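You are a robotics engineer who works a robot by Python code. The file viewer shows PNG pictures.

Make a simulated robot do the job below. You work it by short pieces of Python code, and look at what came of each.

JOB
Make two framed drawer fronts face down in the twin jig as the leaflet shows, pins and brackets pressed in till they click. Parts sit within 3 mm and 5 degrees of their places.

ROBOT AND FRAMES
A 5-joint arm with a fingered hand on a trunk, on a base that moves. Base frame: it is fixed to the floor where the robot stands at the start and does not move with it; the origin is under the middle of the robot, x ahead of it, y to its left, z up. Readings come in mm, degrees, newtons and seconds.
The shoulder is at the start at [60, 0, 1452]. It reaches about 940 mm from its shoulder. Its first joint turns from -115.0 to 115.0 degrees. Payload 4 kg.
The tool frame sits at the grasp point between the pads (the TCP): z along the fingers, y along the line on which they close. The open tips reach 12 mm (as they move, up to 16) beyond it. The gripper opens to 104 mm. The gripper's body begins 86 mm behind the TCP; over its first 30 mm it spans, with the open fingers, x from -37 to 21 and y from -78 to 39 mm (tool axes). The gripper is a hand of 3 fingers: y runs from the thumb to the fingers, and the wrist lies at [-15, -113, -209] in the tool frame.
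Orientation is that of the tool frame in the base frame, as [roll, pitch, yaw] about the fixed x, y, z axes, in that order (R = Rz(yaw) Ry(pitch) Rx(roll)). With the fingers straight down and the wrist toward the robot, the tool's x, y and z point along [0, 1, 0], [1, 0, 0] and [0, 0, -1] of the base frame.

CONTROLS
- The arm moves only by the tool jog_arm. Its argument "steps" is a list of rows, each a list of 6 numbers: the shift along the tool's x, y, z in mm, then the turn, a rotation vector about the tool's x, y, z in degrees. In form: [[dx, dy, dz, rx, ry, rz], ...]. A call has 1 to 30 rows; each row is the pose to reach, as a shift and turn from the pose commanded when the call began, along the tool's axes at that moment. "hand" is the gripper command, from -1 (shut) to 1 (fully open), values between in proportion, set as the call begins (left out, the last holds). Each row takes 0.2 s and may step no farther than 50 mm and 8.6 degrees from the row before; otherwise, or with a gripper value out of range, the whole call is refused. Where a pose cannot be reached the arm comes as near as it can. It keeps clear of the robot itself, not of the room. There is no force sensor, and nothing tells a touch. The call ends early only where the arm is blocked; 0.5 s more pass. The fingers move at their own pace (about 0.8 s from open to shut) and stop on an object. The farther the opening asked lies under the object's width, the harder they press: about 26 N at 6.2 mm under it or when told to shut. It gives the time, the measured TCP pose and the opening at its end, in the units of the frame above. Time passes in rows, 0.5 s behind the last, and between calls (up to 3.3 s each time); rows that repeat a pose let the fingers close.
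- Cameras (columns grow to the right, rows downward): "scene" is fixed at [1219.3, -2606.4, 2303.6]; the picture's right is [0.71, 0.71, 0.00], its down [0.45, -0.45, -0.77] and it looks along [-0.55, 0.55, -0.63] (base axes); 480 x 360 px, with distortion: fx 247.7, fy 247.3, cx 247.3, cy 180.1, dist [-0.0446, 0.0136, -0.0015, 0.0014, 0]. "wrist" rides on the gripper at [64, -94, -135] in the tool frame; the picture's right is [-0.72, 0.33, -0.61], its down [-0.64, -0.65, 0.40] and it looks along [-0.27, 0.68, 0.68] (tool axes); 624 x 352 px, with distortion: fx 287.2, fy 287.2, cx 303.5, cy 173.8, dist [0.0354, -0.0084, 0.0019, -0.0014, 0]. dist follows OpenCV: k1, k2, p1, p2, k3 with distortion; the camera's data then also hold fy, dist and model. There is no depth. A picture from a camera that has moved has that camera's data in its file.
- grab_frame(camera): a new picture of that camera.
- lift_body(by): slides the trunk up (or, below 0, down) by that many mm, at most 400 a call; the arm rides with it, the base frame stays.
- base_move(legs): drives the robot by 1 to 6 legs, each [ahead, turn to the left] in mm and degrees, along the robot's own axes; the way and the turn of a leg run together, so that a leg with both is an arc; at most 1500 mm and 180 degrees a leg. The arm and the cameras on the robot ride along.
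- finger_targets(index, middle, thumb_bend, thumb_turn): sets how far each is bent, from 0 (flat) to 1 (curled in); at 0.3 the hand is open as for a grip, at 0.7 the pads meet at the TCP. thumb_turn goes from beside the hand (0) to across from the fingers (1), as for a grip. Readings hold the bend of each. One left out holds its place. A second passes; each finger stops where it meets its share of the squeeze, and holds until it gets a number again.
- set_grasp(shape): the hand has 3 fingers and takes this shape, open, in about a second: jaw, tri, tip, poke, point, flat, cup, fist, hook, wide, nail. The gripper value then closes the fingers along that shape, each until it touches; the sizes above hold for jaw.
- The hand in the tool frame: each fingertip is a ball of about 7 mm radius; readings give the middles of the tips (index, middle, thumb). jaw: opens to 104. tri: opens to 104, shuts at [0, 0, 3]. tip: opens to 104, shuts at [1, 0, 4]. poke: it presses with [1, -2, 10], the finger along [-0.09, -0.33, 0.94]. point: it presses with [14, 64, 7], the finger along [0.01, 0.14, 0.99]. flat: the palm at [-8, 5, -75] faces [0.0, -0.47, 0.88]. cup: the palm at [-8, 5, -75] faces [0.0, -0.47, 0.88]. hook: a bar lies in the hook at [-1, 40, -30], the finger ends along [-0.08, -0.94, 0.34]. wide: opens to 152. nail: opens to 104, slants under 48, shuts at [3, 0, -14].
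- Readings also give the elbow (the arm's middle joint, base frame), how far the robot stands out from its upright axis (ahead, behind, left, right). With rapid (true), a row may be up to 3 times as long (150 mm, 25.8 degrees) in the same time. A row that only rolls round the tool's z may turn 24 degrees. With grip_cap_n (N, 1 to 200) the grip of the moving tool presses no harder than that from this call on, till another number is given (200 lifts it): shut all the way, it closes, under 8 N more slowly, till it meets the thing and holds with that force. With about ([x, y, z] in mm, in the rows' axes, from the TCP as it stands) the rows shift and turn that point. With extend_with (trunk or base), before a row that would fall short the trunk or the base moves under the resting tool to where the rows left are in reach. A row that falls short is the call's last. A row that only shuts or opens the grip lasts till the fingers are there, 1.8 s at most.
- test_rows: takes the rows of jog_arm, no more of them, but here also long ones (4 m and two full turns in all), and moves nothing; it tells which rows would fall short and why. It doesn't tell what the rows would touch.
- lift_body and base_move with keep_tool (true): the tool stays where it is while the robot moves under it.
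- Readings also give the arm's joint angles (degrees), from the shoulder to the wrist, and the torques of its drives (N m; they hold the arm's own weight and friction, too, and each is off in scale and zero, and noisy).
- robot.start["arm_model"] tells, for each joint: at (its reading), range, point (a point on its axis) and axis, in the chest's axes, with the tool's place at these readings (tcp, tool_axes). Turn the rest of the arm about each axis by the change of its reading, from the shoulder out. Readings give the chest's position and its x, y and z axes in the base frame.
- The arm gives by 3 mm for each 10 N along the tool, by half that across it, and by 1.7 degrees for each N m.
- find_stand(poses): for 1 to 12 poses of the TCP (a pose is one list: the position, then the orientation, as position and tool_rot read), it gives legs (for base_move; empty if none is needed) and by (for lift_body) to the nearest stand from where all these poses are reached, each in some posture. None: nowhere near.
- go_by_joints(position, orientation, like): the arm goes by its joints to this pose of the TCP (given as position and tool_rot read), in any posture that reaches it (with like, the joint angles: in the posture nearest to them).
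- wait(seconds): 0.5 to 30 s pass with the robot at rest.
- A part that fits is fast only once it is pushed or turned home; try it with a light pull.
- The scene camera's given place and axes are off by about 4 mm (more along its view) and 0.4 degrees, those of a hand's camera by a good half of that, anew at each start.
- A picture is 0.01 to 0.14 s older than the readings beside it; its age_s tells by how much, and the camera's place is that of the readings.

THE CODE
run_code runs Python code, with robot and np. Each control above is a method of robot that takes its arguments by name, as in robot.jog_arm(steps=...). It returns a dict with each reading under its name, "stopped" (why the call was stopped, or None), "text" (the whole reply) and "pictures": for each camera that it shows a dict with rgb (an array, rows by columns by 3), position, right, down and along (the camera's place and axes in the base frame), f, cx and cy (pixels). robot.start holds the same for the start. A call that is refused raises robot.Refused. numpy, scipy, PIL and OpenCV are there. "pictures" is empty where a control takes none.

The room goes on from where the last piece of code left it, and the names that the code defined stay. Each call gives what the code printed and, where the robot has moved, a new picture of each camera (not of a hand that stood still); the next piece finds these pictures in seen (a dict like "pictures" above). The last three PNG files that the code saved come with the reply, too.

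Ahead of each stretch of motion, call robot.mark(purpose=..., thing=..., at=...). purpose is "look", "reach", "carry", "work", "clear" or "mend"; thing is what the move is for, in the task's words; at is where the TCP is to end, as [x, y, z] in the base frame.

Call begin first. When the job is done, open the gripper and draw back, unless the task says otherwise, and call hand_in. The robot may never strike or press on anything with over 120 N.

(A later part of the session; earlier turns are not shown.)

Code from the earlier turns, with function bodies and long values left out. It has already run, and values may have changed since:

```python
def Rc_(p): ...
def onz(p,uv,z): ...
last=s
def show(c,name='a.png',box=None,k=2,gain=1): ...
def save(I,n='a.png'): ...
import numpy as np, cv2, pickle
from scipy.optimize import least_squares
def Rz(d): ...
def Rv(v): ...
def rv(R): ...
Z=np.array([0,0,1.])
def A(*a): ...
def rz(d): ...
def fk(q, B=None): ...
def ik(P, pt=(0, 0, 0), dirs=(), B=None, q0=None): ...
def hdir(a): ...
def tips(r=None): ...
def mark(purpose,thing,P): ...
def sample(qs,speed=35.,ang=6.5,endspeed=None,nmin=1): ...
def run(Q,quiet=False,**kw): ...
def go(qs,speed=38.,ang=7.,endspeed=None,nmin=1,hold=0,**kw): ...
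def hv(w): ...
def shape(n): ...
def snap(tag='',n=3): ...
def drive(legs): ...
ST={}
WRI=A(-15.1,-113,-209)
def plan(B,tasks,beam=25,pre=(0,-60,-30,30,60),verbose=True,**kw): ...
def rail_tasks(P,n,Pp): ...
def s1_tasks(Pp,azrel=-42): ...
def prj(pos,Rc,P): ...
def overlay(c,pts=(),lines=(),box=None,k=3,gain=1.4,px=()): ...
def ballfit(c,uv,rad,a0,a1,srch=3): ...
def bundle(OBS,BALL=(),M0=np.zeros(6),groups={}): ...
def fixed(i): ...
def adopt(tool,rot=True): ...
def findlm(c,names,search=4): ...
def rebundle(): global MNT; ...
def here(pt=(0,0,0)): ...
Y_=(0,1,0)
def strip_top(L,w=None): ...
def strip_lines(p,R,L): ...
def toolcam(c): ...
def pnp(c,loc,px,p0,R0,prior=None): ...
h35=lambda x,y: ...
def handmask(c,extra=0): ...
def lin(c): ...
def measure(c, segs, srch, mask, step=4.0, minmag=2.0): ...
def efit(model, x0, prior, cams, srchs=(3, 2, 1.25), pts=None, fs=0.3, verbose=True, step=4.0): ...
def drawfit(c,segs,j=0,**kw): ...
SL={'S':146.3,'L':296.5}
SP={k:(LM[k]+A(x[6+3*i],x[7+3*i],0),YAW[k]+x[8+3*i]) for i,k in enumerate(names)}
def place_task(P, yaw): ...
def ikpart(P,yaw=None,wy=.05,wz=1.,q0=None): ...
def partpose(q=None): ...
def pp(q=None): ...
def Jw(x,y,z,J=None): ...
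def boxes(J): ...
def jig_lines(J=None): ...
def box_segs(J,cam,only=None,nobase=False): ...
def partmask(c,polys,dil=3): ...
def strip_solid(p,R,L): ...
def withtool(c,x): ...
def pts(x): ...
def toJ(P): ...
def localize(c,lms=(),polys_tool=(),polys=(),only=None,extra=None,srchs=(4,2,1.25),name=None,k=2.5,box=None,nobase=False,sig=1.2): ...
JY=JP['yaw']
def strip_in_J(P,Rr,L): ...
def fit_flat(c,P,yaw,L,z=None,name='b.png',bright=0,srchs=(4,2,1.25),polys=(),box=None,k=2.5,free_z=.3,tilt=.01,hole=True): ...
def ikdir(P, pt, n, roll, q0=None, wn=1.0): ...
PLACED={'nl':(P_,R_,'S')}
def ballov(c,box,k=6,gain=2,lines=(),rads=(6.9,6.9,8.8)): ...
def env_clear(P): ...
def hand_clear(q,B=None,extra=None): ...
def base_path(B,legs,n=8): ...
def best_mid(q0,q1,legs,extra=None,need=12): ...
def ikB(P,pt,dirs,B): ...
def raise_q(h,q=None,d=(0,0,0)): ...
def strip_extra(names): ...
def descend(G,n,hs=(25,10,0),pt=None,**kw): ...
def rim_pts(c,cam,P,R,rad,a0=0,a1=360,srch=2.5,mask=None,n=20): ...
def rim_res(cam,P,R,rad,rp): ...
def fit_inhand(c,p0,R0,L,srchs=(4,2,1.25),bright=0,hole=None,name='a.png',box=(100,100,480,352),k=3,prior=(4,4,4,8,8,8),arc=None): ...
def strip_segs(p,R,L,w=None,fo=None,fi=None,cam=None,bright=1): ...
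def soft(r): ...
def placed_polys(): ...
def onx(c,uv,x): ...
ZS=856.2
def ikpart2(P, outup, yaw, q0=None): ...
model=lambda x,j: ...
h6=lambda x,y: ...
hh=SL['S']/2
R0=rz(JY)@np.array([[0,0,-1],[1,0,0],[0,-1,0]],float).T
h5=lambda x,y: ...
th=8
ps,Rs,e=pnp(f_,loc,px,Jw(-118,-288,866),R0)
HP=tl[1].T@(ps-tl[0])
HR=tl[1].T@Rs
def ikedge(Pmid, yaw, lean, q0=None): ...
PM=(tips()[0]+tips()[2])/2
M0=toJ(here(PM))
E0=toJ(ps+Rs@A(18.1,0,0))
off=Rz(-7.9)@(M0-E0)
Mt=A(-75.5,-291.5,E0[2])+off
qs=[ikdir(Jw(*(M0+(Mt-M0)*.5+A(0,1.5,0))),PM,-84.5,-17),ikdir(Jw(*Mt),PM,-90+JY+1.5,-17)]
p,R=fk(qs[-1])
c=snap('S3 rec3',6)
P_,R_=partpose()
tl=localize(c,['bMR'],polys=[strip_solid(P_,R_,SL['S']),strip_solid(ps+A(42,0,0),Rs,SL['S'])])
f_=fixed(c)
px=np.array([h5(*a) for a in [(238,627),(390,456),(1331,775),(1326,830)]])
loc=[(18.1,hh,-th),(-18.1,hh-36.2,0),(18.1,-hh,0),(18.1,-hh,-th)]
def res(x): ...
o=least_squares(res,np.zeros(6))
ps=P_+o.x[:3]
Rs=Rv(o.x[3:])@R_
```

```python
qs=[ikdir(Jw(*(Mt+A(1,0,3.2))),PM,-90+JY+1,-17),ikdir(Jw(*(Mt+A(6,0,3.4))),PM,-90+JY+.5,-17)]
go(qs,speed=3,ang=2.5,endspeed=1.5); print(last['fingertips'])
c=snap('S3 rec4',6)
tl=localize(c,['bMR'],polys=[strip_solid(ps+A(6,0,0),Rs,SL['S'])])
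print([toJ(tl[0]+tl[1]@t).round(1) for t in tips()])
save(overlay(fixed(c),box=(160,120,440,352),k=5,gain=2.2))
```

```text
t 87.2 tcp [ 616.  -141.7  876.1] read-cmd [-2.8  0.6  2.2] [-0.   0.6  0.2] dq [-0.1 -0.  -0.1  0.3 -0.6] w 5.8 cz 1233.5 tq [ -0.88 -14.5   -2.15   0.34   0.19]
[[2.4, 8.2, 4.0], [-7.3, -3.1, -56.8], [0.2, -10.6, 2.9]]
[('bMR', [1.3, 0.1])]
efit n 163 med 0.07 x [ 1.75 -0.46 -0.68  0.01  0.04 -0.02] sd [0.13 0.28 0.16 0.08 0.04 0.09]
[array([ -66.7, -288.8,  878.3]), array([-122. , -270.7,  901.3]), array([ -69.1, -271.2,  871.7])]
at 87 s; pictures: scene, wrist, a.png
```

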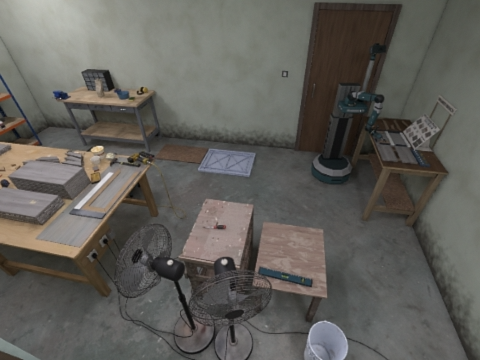

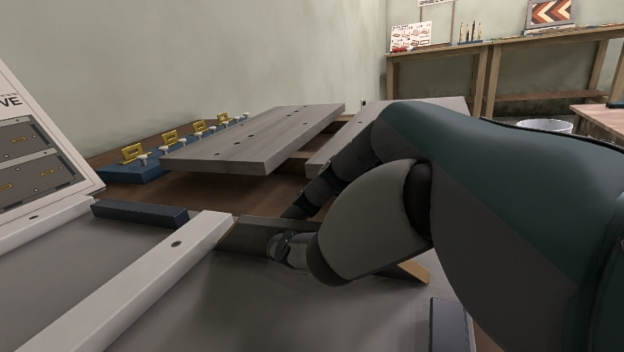

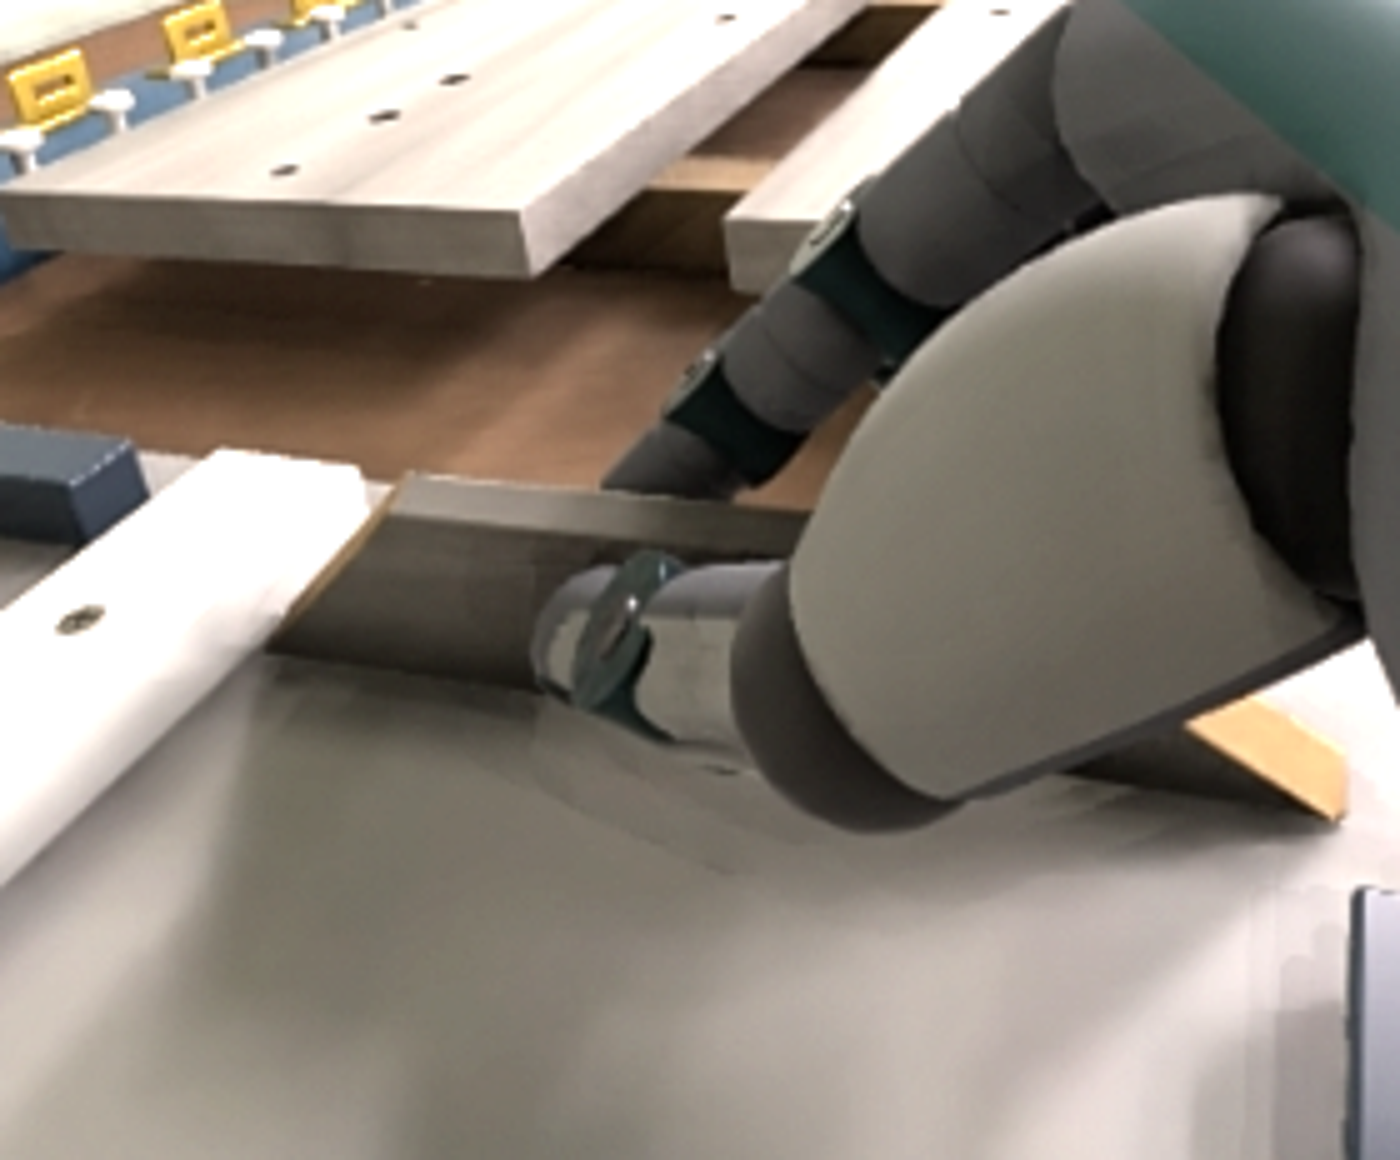

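```python
print([toJ(onz(fixed(c),h5(*a),847.2)).round(1) for a in [(266,651),(1338,822)]])
Mc=toJ(here(PM))
run(sample([ikdir(Jw(*(Mc+A(0,0,3))),PM,-87,-17)],speed=2,endspeed=2,nmin=3),hand=hv(30)); print(last['fingertips'])
ca=snap('S3 rec5')
TH=A(0,-30.3,3)
qs=[ikdir(Jw(-73,-253,863.5),TH,-84,-16),ikdir(Jw(-74,-243,859.5),TH,-81,-15),ikdir(Jw(-74,-229,858.6),TH,-78,-15)]
show(ca,'a.png',box=(160,120,440,352),k=4,gain=2.2)
go(qs,speed=6,ang=2.5,endspeed=3,hand=hv(43)); print(last['fingertips'])
c=snap('S3 rec6'); tl=localize(c,['bMR'],polys=[strip_solid(Jw(-74,-268,ZS),Rz(-90+JY),SL['S'])])
print([toJ(tl[0]+tl[1]@t).round(1) for t in tips()])
P_,R_=fit_flat(c,Jw(-75,-268,855.5),-90+JY+2,SL['S'],free_z=1,srchs=(6,3,1.5))
```

```text
[array([  -1.4, -283.7,  847.2]), array([-146.1, -290.2,  847.2])]
t 88.3 tcp [ 618.4 -142.1  876.7] read-cmd [-0.5  0.3 -0.4] [ 0.2 -0.2  0.3] dq [-0.2  0.5 -0.7  0.   0.1] w 28.5 cz 1234.0 tq [ -0.19 -17.53  -2.44  -0.89   0.04]
[[0.0, 22.0, 3.6], [-9.4, -2.8, -51.0], [-0.1, -23.0, 2.8]]
t 90.4 tcp [ 616.3 -119.1  868.3] read-cmd [-1.6 -0.1 -0.4] [ 0.  -0.1  0.3] dq [-0.1  0.6 -0.6 -0.4 -0.2] w 42.2 cz 1234.0 tq [  0.3  -16.85  -2.54  -0.86   0.06]
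[[0.6, 28.6, 3.7], [-8.7, -4.3, -46.4], [0.2, -29.9, 3.2]]
[('bMR', [1.7, -0.0])]
efit n 221 med 0.08 x [ 1.22  0.73 -0.67 -0.06  0.02 -0.19] sd [0.08 0.21 0.11 0.07 0.04 0.06]
[array([ -62.6, -284.3,  873.9]), array([-108.4, -252. ,  897.1]), array([ -73.8, -229. ,  858.8])]
efit n 80 med 0.12 x [ 0.22 -2.23  1.09  0.   -0.    0.24] sd [0.24 0.41 0.38 0.01 0.01 0.19]
hole J [ -74.82 -270.23  856.59] yaw J -87.76 tilt [ 0. -0.]
corners in jig frame [[-1.0, -285.5, 856.6], [-38.6, -250.7, 856.6], [-112.4, -253.6, 856.6], [-147.2, -291.2, 856.6]]
at 90 s; pictures: scene, wrist, a.png, b.png
```

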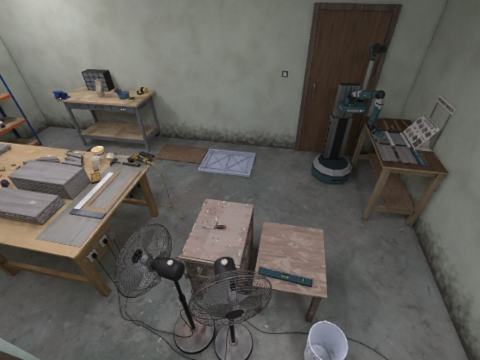

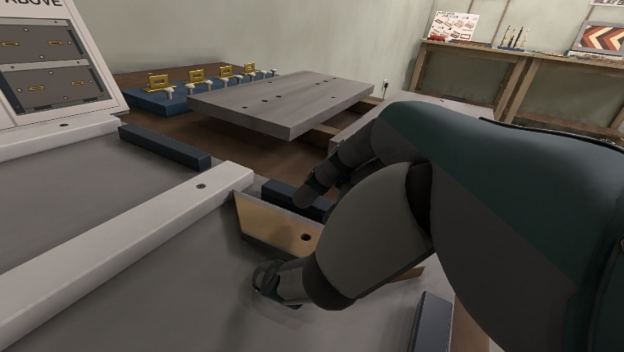

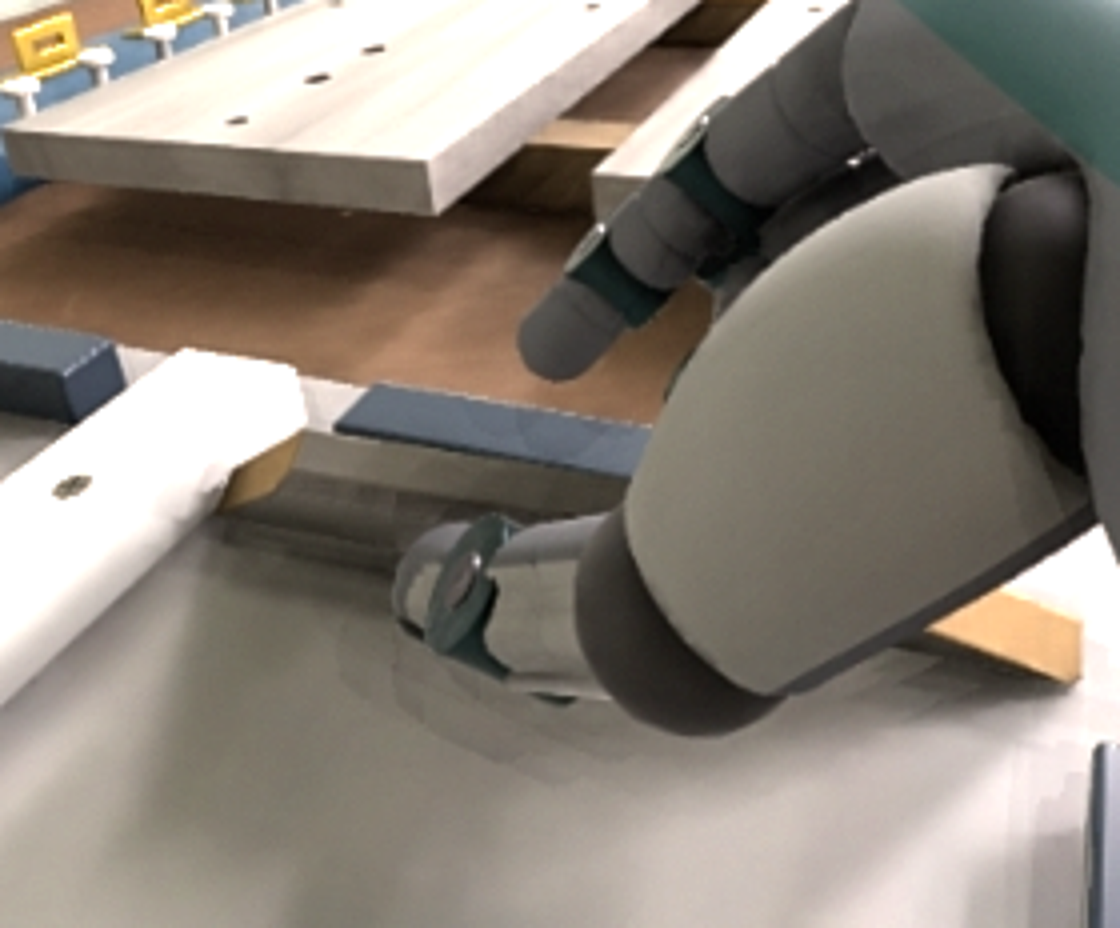

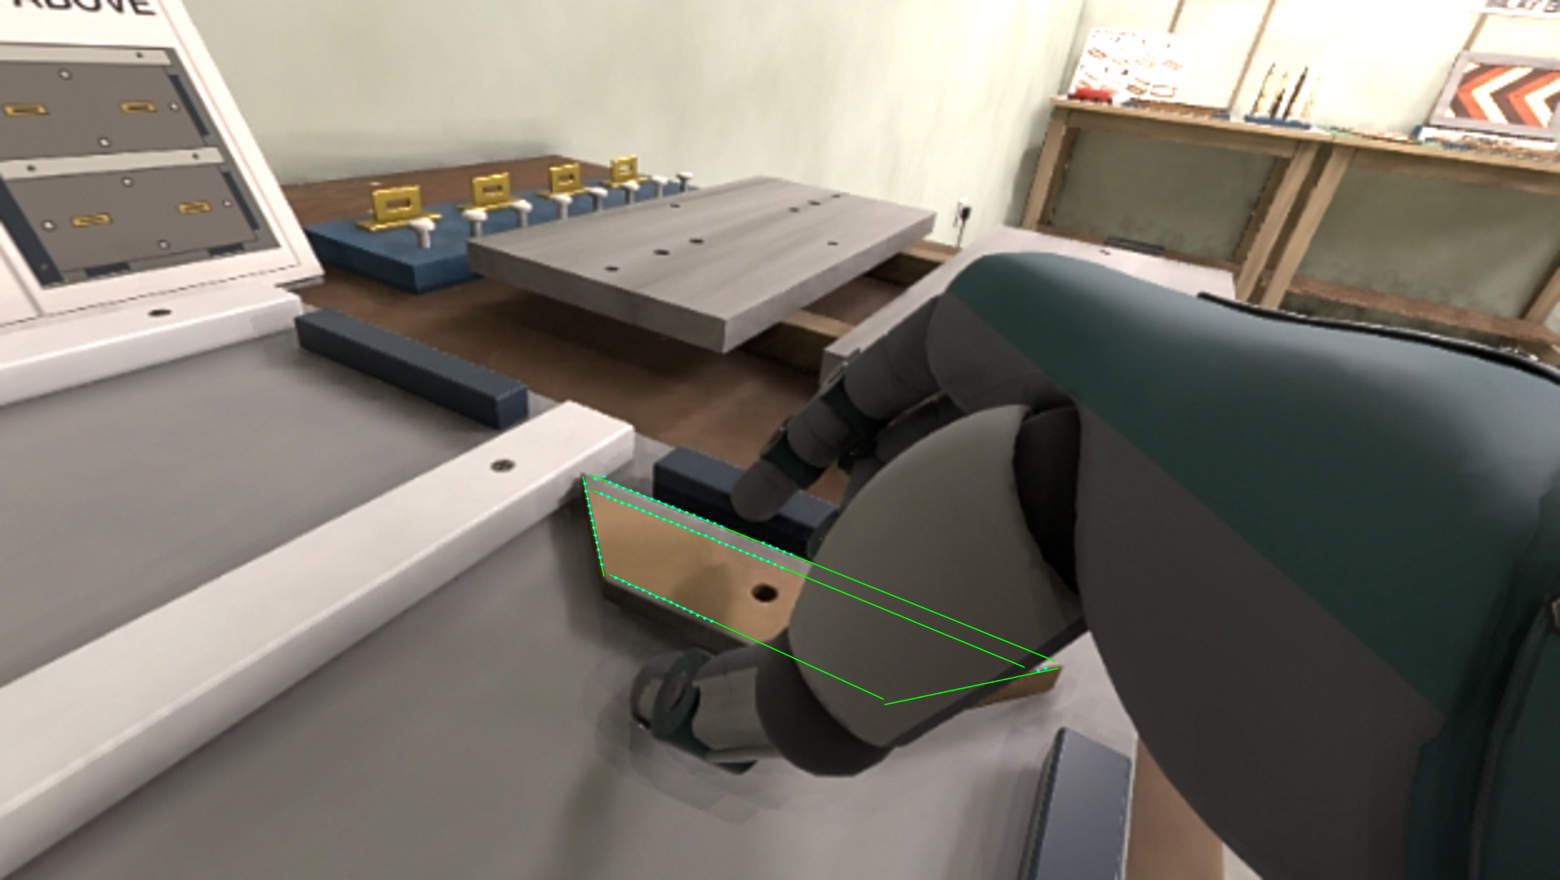

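```python
adopt(tl); TH=A(0.1,-30,3)
qs=[ikdir(Jw(-75.5,-242,857.3),TH,-78,-15),ikdir(Jw(-73.3,-250,857.2),TH,-78,-15),ikdir(Jw(-70.8,-254.5,857.2),TH,-78,-15)]
mark('work','push the short strip against the right stop',fk(qs[-1])[0])
go(qs,speed=6,endspeed=1.5); print(last['fingertips'])
c=snap('S3 pushed4'); tl=localize(c,['bMR'],polys=[strip_solid(Jw(-74,-280,ZS),Rz(-90+JY),SL['S'])])
P_,R_=fit_flat(c,Jw(-74.3,-279.5,855.6),-90+JY,SL['S'],free_z=1,box=(170,150,440,352),k=4)
print([toJ(tl[0]+tl[1]@t).round(1) for t in tips()])
```

```text
dp [ 2.7 -0.3 -0.7] dR [-0.44 -0.22 -0.03]
t 92.5 tcp [ 620.6 -143.6  867.4] read-cmd [-0.9  0.5  0.2] [0.  0.1 0.3] dq [-0.2  0.7 -0.5 -0.5 -0.2] w 42.9 cz 1234.0 tq [  0.17 -18.02  -3.93  -0.77   0.03]
[[0.6, 28.6, 3.7], [-8.7, -4.3, -46.4], [0.2, -29.9, 3.2]]
[('bMR', [0.8, 0.9])]
efit n 203 med 0.06 x [ 1.17 -0.28 -0.69 -0.09 -0.1  -0.1 ] sd [0.3  0.3  0.34 0.07 0.06 0.05]
efit n 119 med 0.08 x [ 0.9   0.14  0.02  0.   -0.   -0.15] sd [0.14 0.18 0.21 0.01 0.01 0.1 ]
hole J [ -73.4  -279.38  855.62] yaw J -90.15 tilt [ 0. -0.]
corners in jig frame [[-0.3, -297.7, 855.6], [-36.4, -261.4, 855.6], [-110.3, -261.2, 855.6], [-146.6, -297.3, 855.6]]
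[array([ -59. , -309.9,  871.6]), array([-103.5, -277. ,  896.4]), array([ -70.4, -254.5,  856.5])]
at 93 s; pictures: scene, wrist, b.png
```

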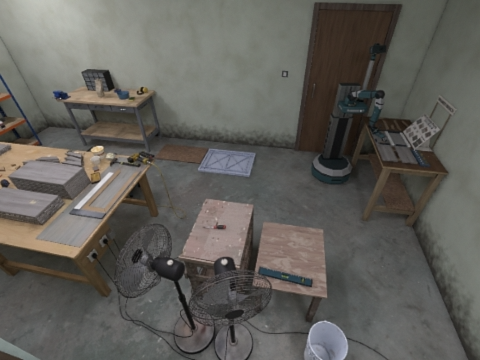

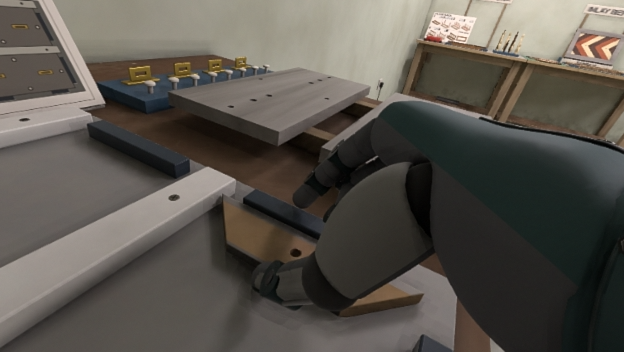

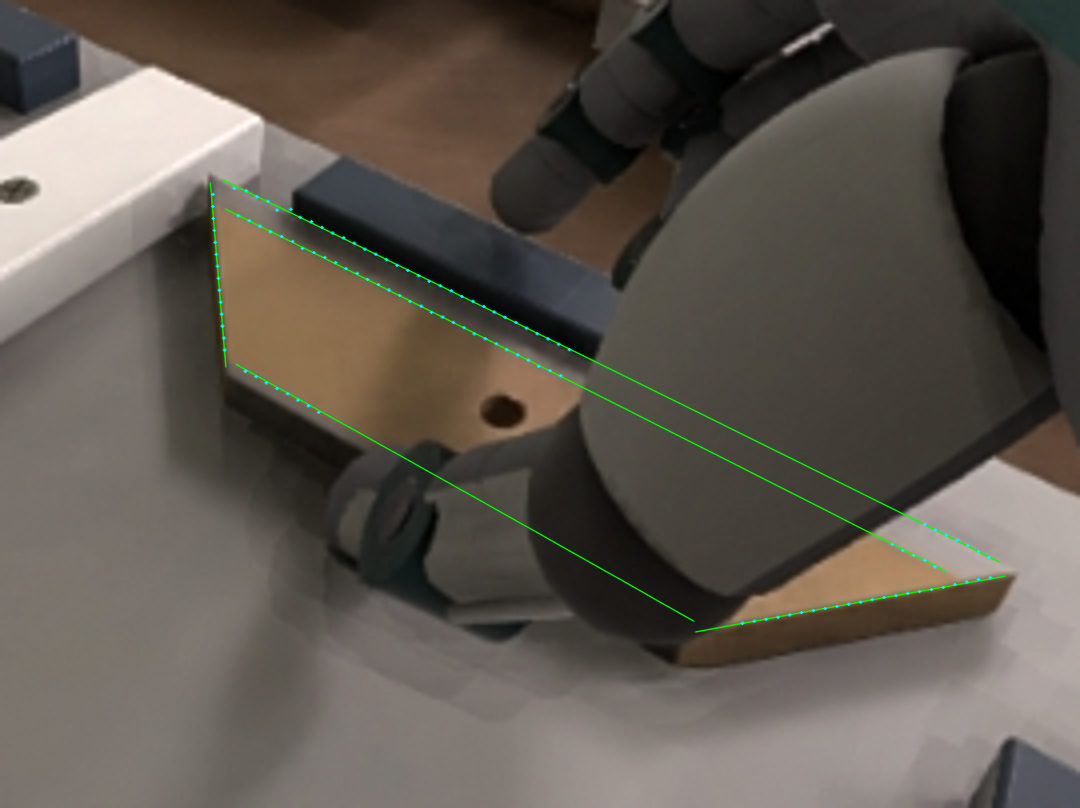

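```python
adopt(tl); PLACED['nr']=(P_,R_,'S')
seq=rail_tasks(SP['L3'][0][:2],SP['L3'][1],Jw(-21,-149,0)[:2])+rail_tasks(SP['L1'][0][:2],SP['L1'][1]-180,Jw(-129,-149,0)[:2])+s1_tasks((790,100))
pl=plan(ST['B'],seq,beam=20)
legs,B1=pl[0][2],pl[0][1]
P,n=SP['L3']; PJ=A(-1,0,4)
G=A(P[0],P[1],852.5)
q_pre=ikB(G+Z*60,PJ,[(Y_,hdir(n),1)],B1); print(q_pre)
qa=ikdir(Jw(-71,-240,858),TH,-78,-15); qb=ikdir(Jw(-72,-232,872),TH,-78,-14); qc=raise_q(60,qb)
qm,cl=best_mid(qc,q_pre,legs)
```

```text
dp [ 2.9 -0.2 -1.3] dR [-0.57 -0.22  0.1 ]
cost 2324
  legs [[-169.0, 2.0]] B [161. 443. -76.] rho 596 j1 -75 clear 40
  legs [[424.0, -6.0]] B [240.  27. -82.] rho 304 j1 -83 clear 141
  legs [[-434.0, 6.0]] B [159. 453. -76.] rho 287 j1 -72 clear 42
  legs [[432.0, -26.0]] B [ 165.   24. -102.] rho 292 j1 -103 clear 155
  legs [[-55.0, 46.0]] B [155.  77. -56.] rho 557 j1 -104 clear 240
  legs [[397.0, 2.0]] B [ 381. -250.  -54.] rho 375 j1 -103 clear 12
[-75.27  63.27  72.05   7.69   0.1 ]
mid (0.25, 0, 0) len 705 clear 30
at 93 s; pictures: none, as the robot has not moved
```

```python
mark('clear','short frame strip',fk(qb)[0])
Q=list(sample([qa,qb,qc,qm],speed=35)); 
run(Q)
mark('reach','long frame strip for the near back',G)
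shape('jaw'); drive(legs); ST['dp']=A(0,0,-2); ST['dR']=np.eye(3)
q1=ik(G+Z*55,PJ,[(Y_,hdir(n),1)],q0=q_pre)
go([ik(G+A(-60,-60,85),PJ,[(Y_,hdir(n-5),1)],q0=q_pre),q1],hand=hv(50)); print(last['fingertips'],last['bend'])
c=snap('pre L3')
del SP['S2'],SP['S3']
adopt(localize(c,['scrB','L4'],only=[],extra=strip_extra(['L3','L4','S4']),name='a.png'))
```

```text
t 94.6 tcp [671.7 -44.9 941.4] read-cmd [-2.2 -0.5 -0.1] [0.1 0.  0.1] dq [-0.1  0.7 -0.4 -0.8 -0.3] w 42.6 cz 1234.0 tq [ -0.2  -15.84  -3.55  -0.86   0.12]
t 95.5 tcp [671.9 -44.5 941.4] read-cmd [-2.  -0.1 -0.1] [0.1 0.  0.1] dq [-0.2  0.7 -0.4 -0.8 -0.3] w 93.7 cz 1234.0 tq [  0.   -16.12  -3.48  -0.8    0.01]
base [ 159.7  442.6  -76.3 1232.1] off [-1.6 -0.3 -0.  -0.2]
t 97.2 tcp [644.6 135.5 941.4] read-cmd [-1.3 -0.7  0.1] [ 0.2 -0.   0.1] dq [-0.2  0.7 -0.4 -0.8 -0.3] w 97.2 cz 1232.1 tq [  0.4  -16.39  -3.44  -0.79  -0.02]
t 101.2 tcp [885.9 386.6 911.3] read-cmd [ 0.9 -0.7 -0.2] [-0.3 -0.3  0.4] dq [-0.1  0.4 -0.1 -0.7 -0.3] w 50.0 cz 1233.9 tq [ -0.26 -23.37  -9.02  -0.53   0.14]
[[6.2, 31.9, 4.5], [-11.1, 31.4, 4.1], [0.8, -32.3, 3.0]] [0.51, 0.51, 0.51, 1.0]
[('scrB', [-0.2, 0.5]), ('L4', [0.2, 0.4])]
efit n 451 med 0.13 x [-0.04  0.6   0.4  -0.04  0.01 -0.07] sd [0.06 0.16 0.2  0.07 0.07 0.04]
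dp [ 1.3  0.  -0.8] dR [-0.27 -0.39  0.28]
at 101 s; pictures: scene, wrist, a.png
```

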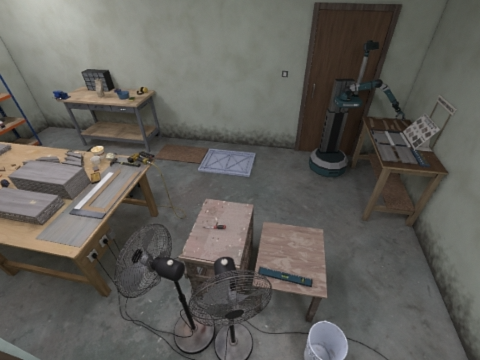

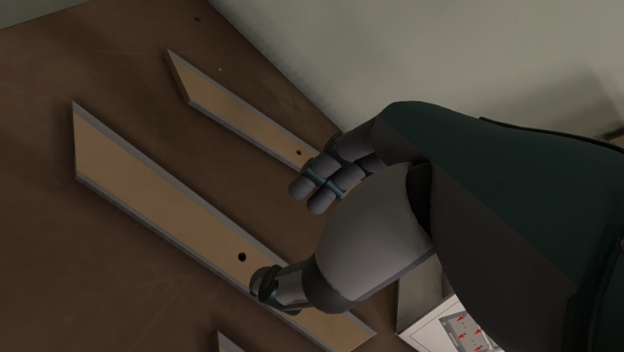

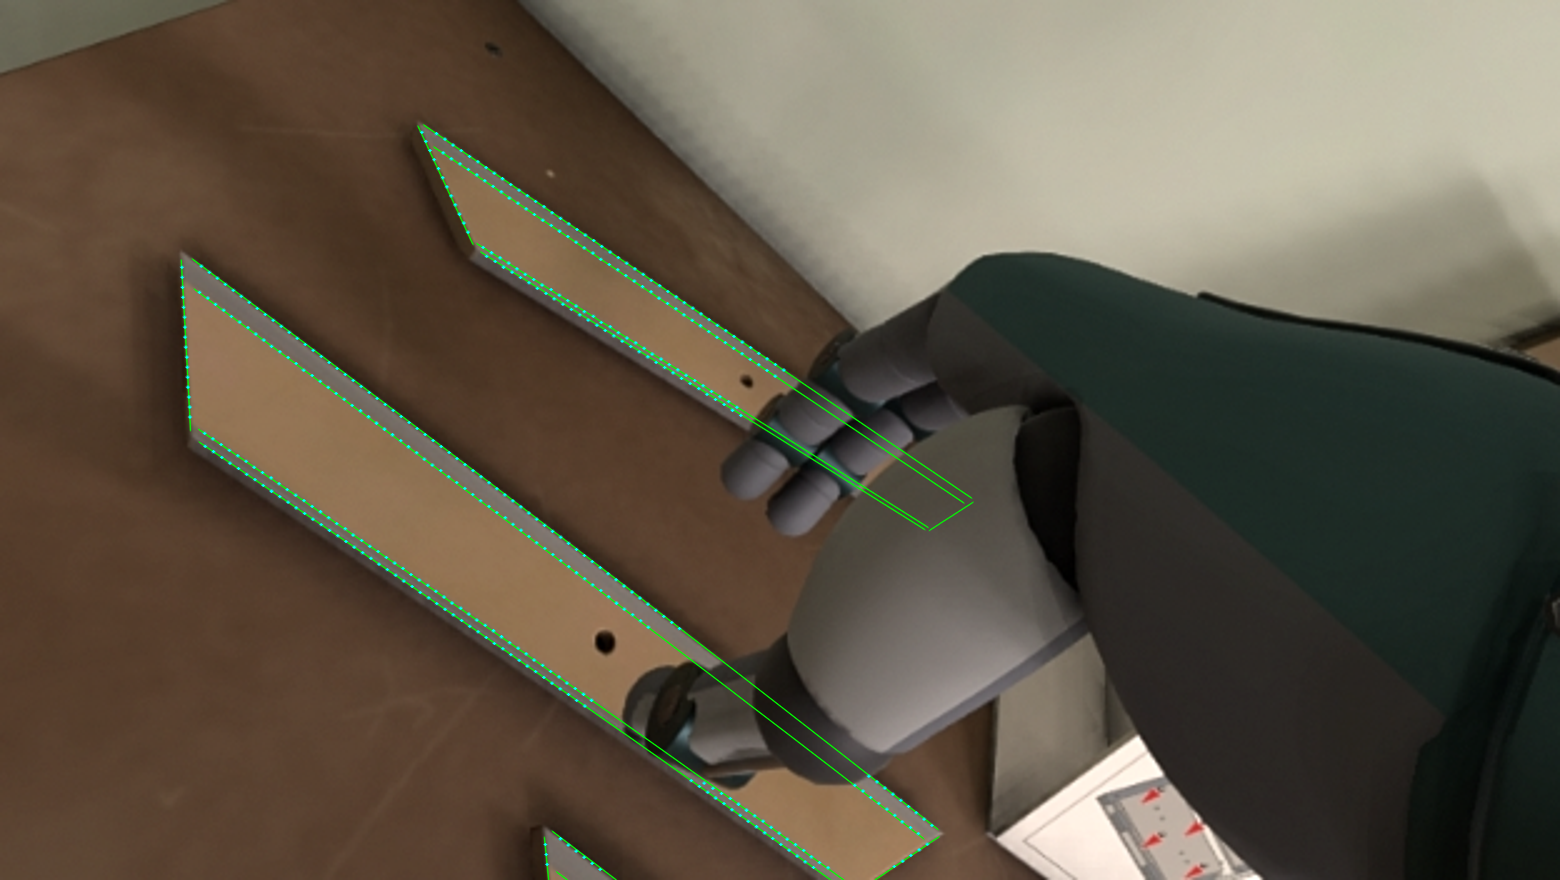

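```python
G=A(P[0],P[1],852.0)+hdir(n)*.5
descend(G,n,pt=PJ); print(last['fingertips'])
c=snap('at L3'); tl=localize(c,['scrB','L4'],only=[],extra=strip_extra(['L3','L4','S4']),name='b.png')
print([(Rz(n).T@(tl[0]+tl[1]@t-P)).round(1) for t in tips()],(tl[0]-fk(ST['q'])[0]).round(1))
```

```text
phi 0.0
t 103.4 tcp [885.7 387.  853.4] read-cmd [ 0.2 -0.3 -2.6] [-0.1  0.2  0.4] dq [-0.1  0.5 -0.5 -0.3 -0.7] w 50.0 cz 1233.9 tq [  0.19 -23.48  -9.3   -0.5    0.1 ]
[[6.2, 31.9, 4.5], [-11.1, 31.4, 4.1], [0.8, -32.3, 3.0]]
[('L4', [-0.6, 0.8])]
efit n 525 med 0.1 x [ 0.01  0.13  1.18 -0.08  0.01 -0.01] sd [0.09 0.1  0.14 0.06 0.05 0.04]
[array([32.9,  7.3,  0.3]), array([ 32.5, -10. ,   0.8]), array([-31.2,   1.5,   2. ])] [ 0.6 -0.1 -0.1]
at 103 s; pictures: scene, wrist, b.png
```

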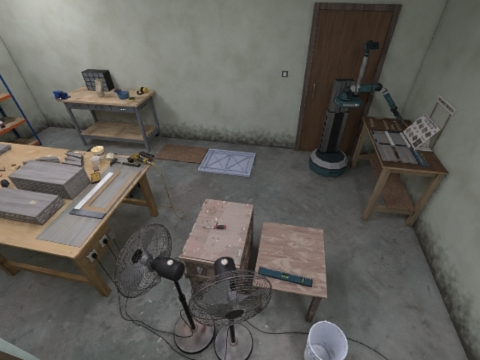

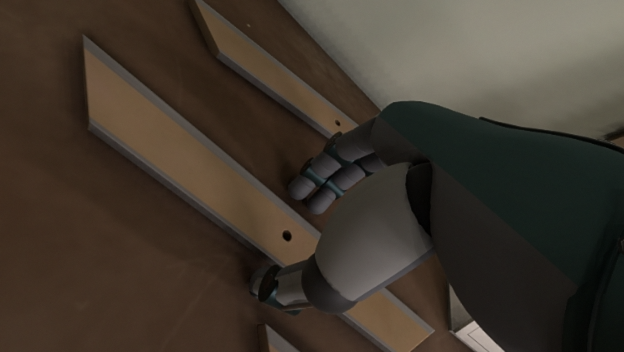

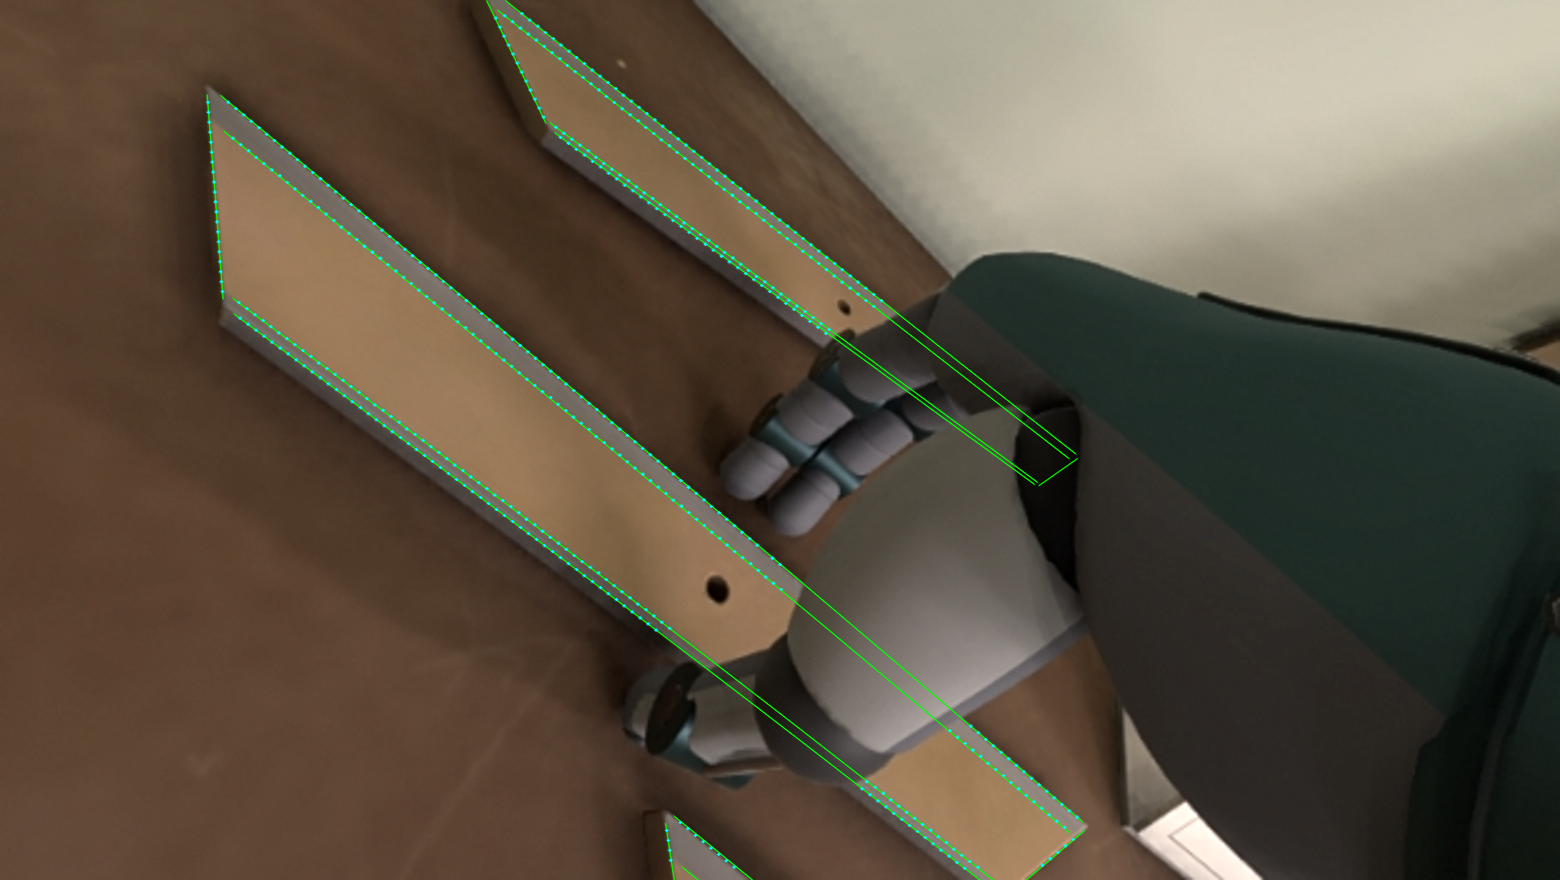

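```python
adopt(tl)
G=A(P[0],P[1],850.3)+hdir(n)*.3
qg=ikdir(G,PJ,n,-.8)
run([qg]*2)
run([qg]*10,hand=-1,grip_cap_n=8); print(last['fingertips'])
ca=snap('L3 closed'); tl=localize(ca,['scrB','L4'],only=[],extra=strip_extra(['L4','S4']))
P6,R6=fit_flat(ca,P,n,SL['L'],name=None,bright=1,free_z=.3,srchs=(5,3,1.5))
print([(R6.T@(tl[0]+tl[1]@t-P6)).round(1) for t in tips()])
save(ballov(ca,(150,130,420,330),k=5))
```

```text
dp [ 1.9 -0.1 -0.9] dR [-0.46 -0.28  0.6 ]
t 104.0 tcp [884.6 386.4 852.3] read-cmd [-0.7 -0.9 -2. ] [ 0.1  0.1 -0.1] dq [-0.   0.6 -0.5 -0.4 -0.6] w 50.0 cz 1233.9 tq [  0.06 -22.78  -8.75  -0.57   0.05]
t 107.2 tcp [884.7 386.4 852.1] read-cmd [-0.5 -0.9 -2.2] [ 0.1  0.1 -0. ] dq [-0.   0.6 -0.5 -0.4 -0.6] w 32.2 cz 1233.9 tq [ -0.03 -23.49  -8.95  -0.45   0.09]
[[5.5, 21.9, 4.0], [-10.9, 23.1, 2.5], [-1.0, -24.7, 2.9]]
[('L4', [-0.1, 0.9])]
efit n 193 med 0.07 x [ 0.36  0.74  0.64 -0.1   0.   -0.02] sd [0.18 0.19 0.29 0.08 0.09 0.07]
efit n 416 med 0.09 x [-0.    0.22 -0.09 -0.   -0.    0.31] sd [0.06 0.07 0.09 0.01 0.01 0.02]
hole J [206.57 242.61 850.92] yaw J -1.9 tilt [-0. -0.]
corners in jig frame [[229.6, 390.2, 850.9], [192.2, 355.2, 850.9], [184.8, 131.2, 850.9], [219.8, 93.8, 850.9]]
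[array([22.6,  6.2, -0.7]), array([ 23.7, -10.2,   0.8]), array([-24.1,   0.1,  -0.2])]
at 107 s; pictures: scene, wrist, a.png
```

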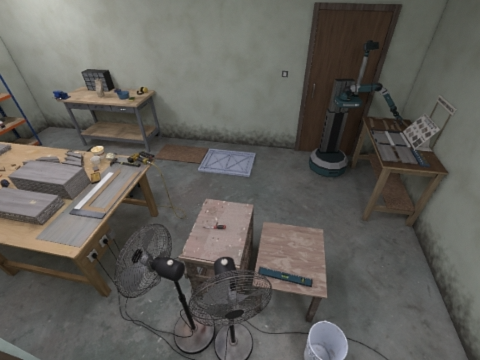

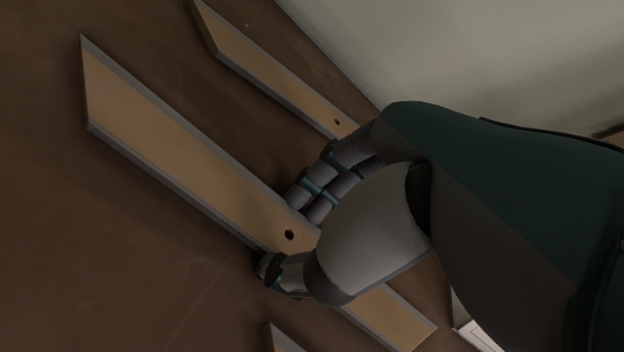

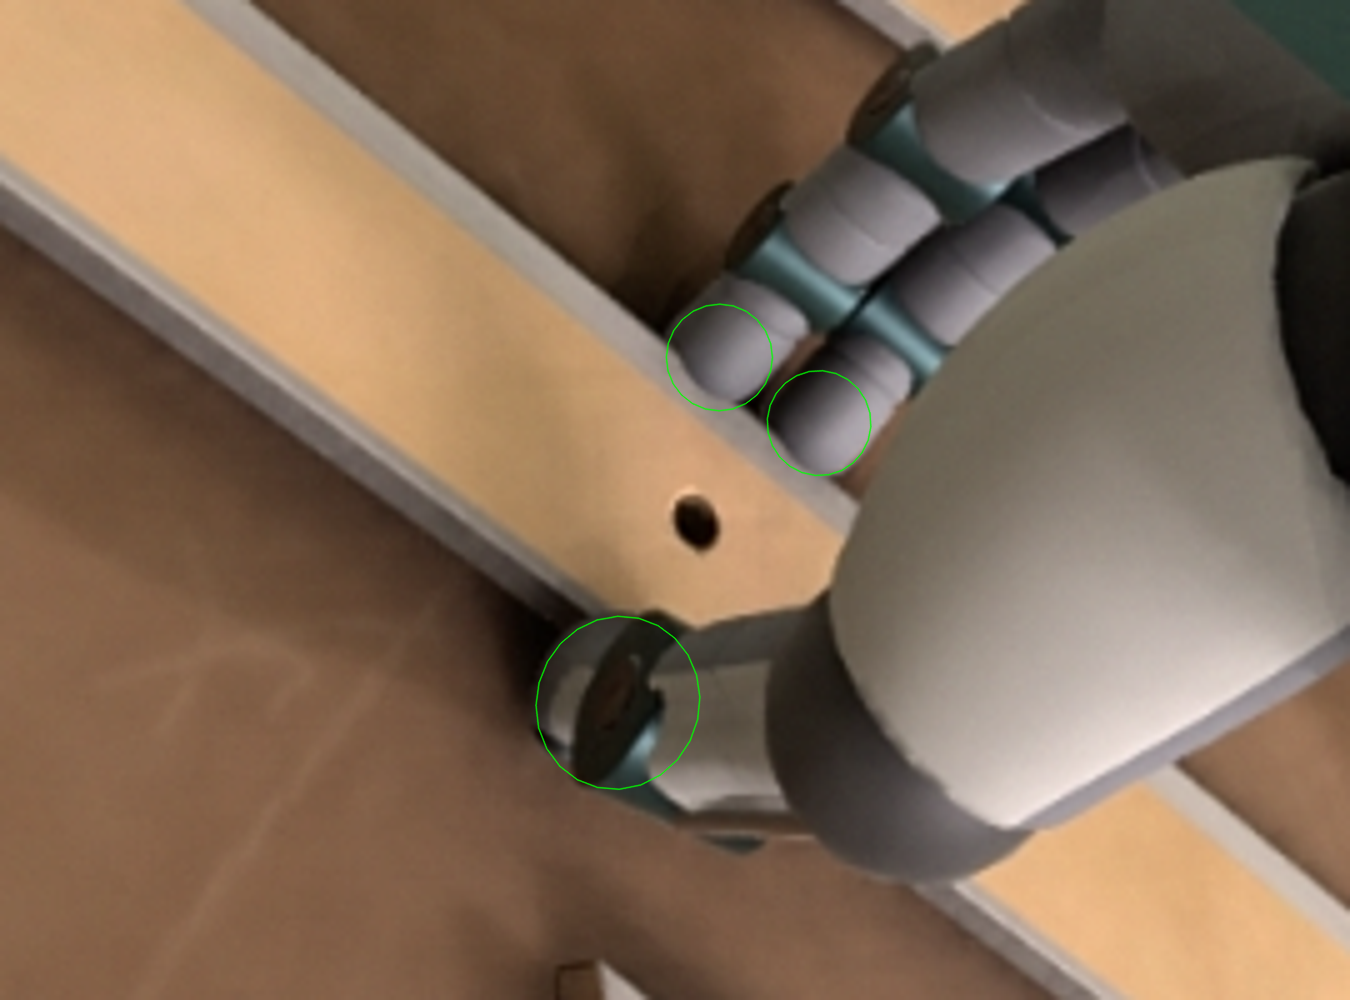

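```python
HP=tl[1].T@(P6-tl[0]); HR=tl[1].T@R6; HR0=HR.copy(); HP0=HP.copy()
mark('carry','long frame strip to the near back',Jw(-22,-149,866))
go([raise_q(h) for h in (12,30,55)],speed=20); print(last['fingertips'])
c=snap('L3 lifted'); HP,HR=fit_inhand(c,HP,HR,SL['L'],srchs=(6,3,1.5),box=(40,0,480,352),k=3.4)
print(rv(HR0.T@HR),HP-HP0); pp()
```

```text
t 108.8 tcp [885.6 387.2 908.2] read-cmd [ 0.3 -0.2 -1.1] [ 0.1  0.1 -0. ] dq [-0.1  0.5 -0.4 -0.4 -0.6] w 32.3 cz 1233.9 tq [  0.05 -23.25 -10.05  -0.46   0.05]
[[5.5, 21.9, 4.0], [-10.8, 21.9, 3.3], [-1.0, -24.7, 2.9]]
efit n 328 med 0.12 x [ 0.19  0.21  0.85 -0.69 -1.23 -0.44] sd [0.15 0.09 0.14 0.09 0.2  0.06]
hole [287.8 234.2] res [ 0.31 -0.26]
tips in strip [array([22.3,  6.2, -0.2]), array([-24.3,  -0.3,   1.1])]
[-0.69 -1.23 -0.44] [0.19 0.21 0.85]
part [884.9 386.6 905.4] yaw -1.12 tilt (x up, y up) [ 1.2 -0.7]
at 109 s; pictures: scene, wrist, a.png
```

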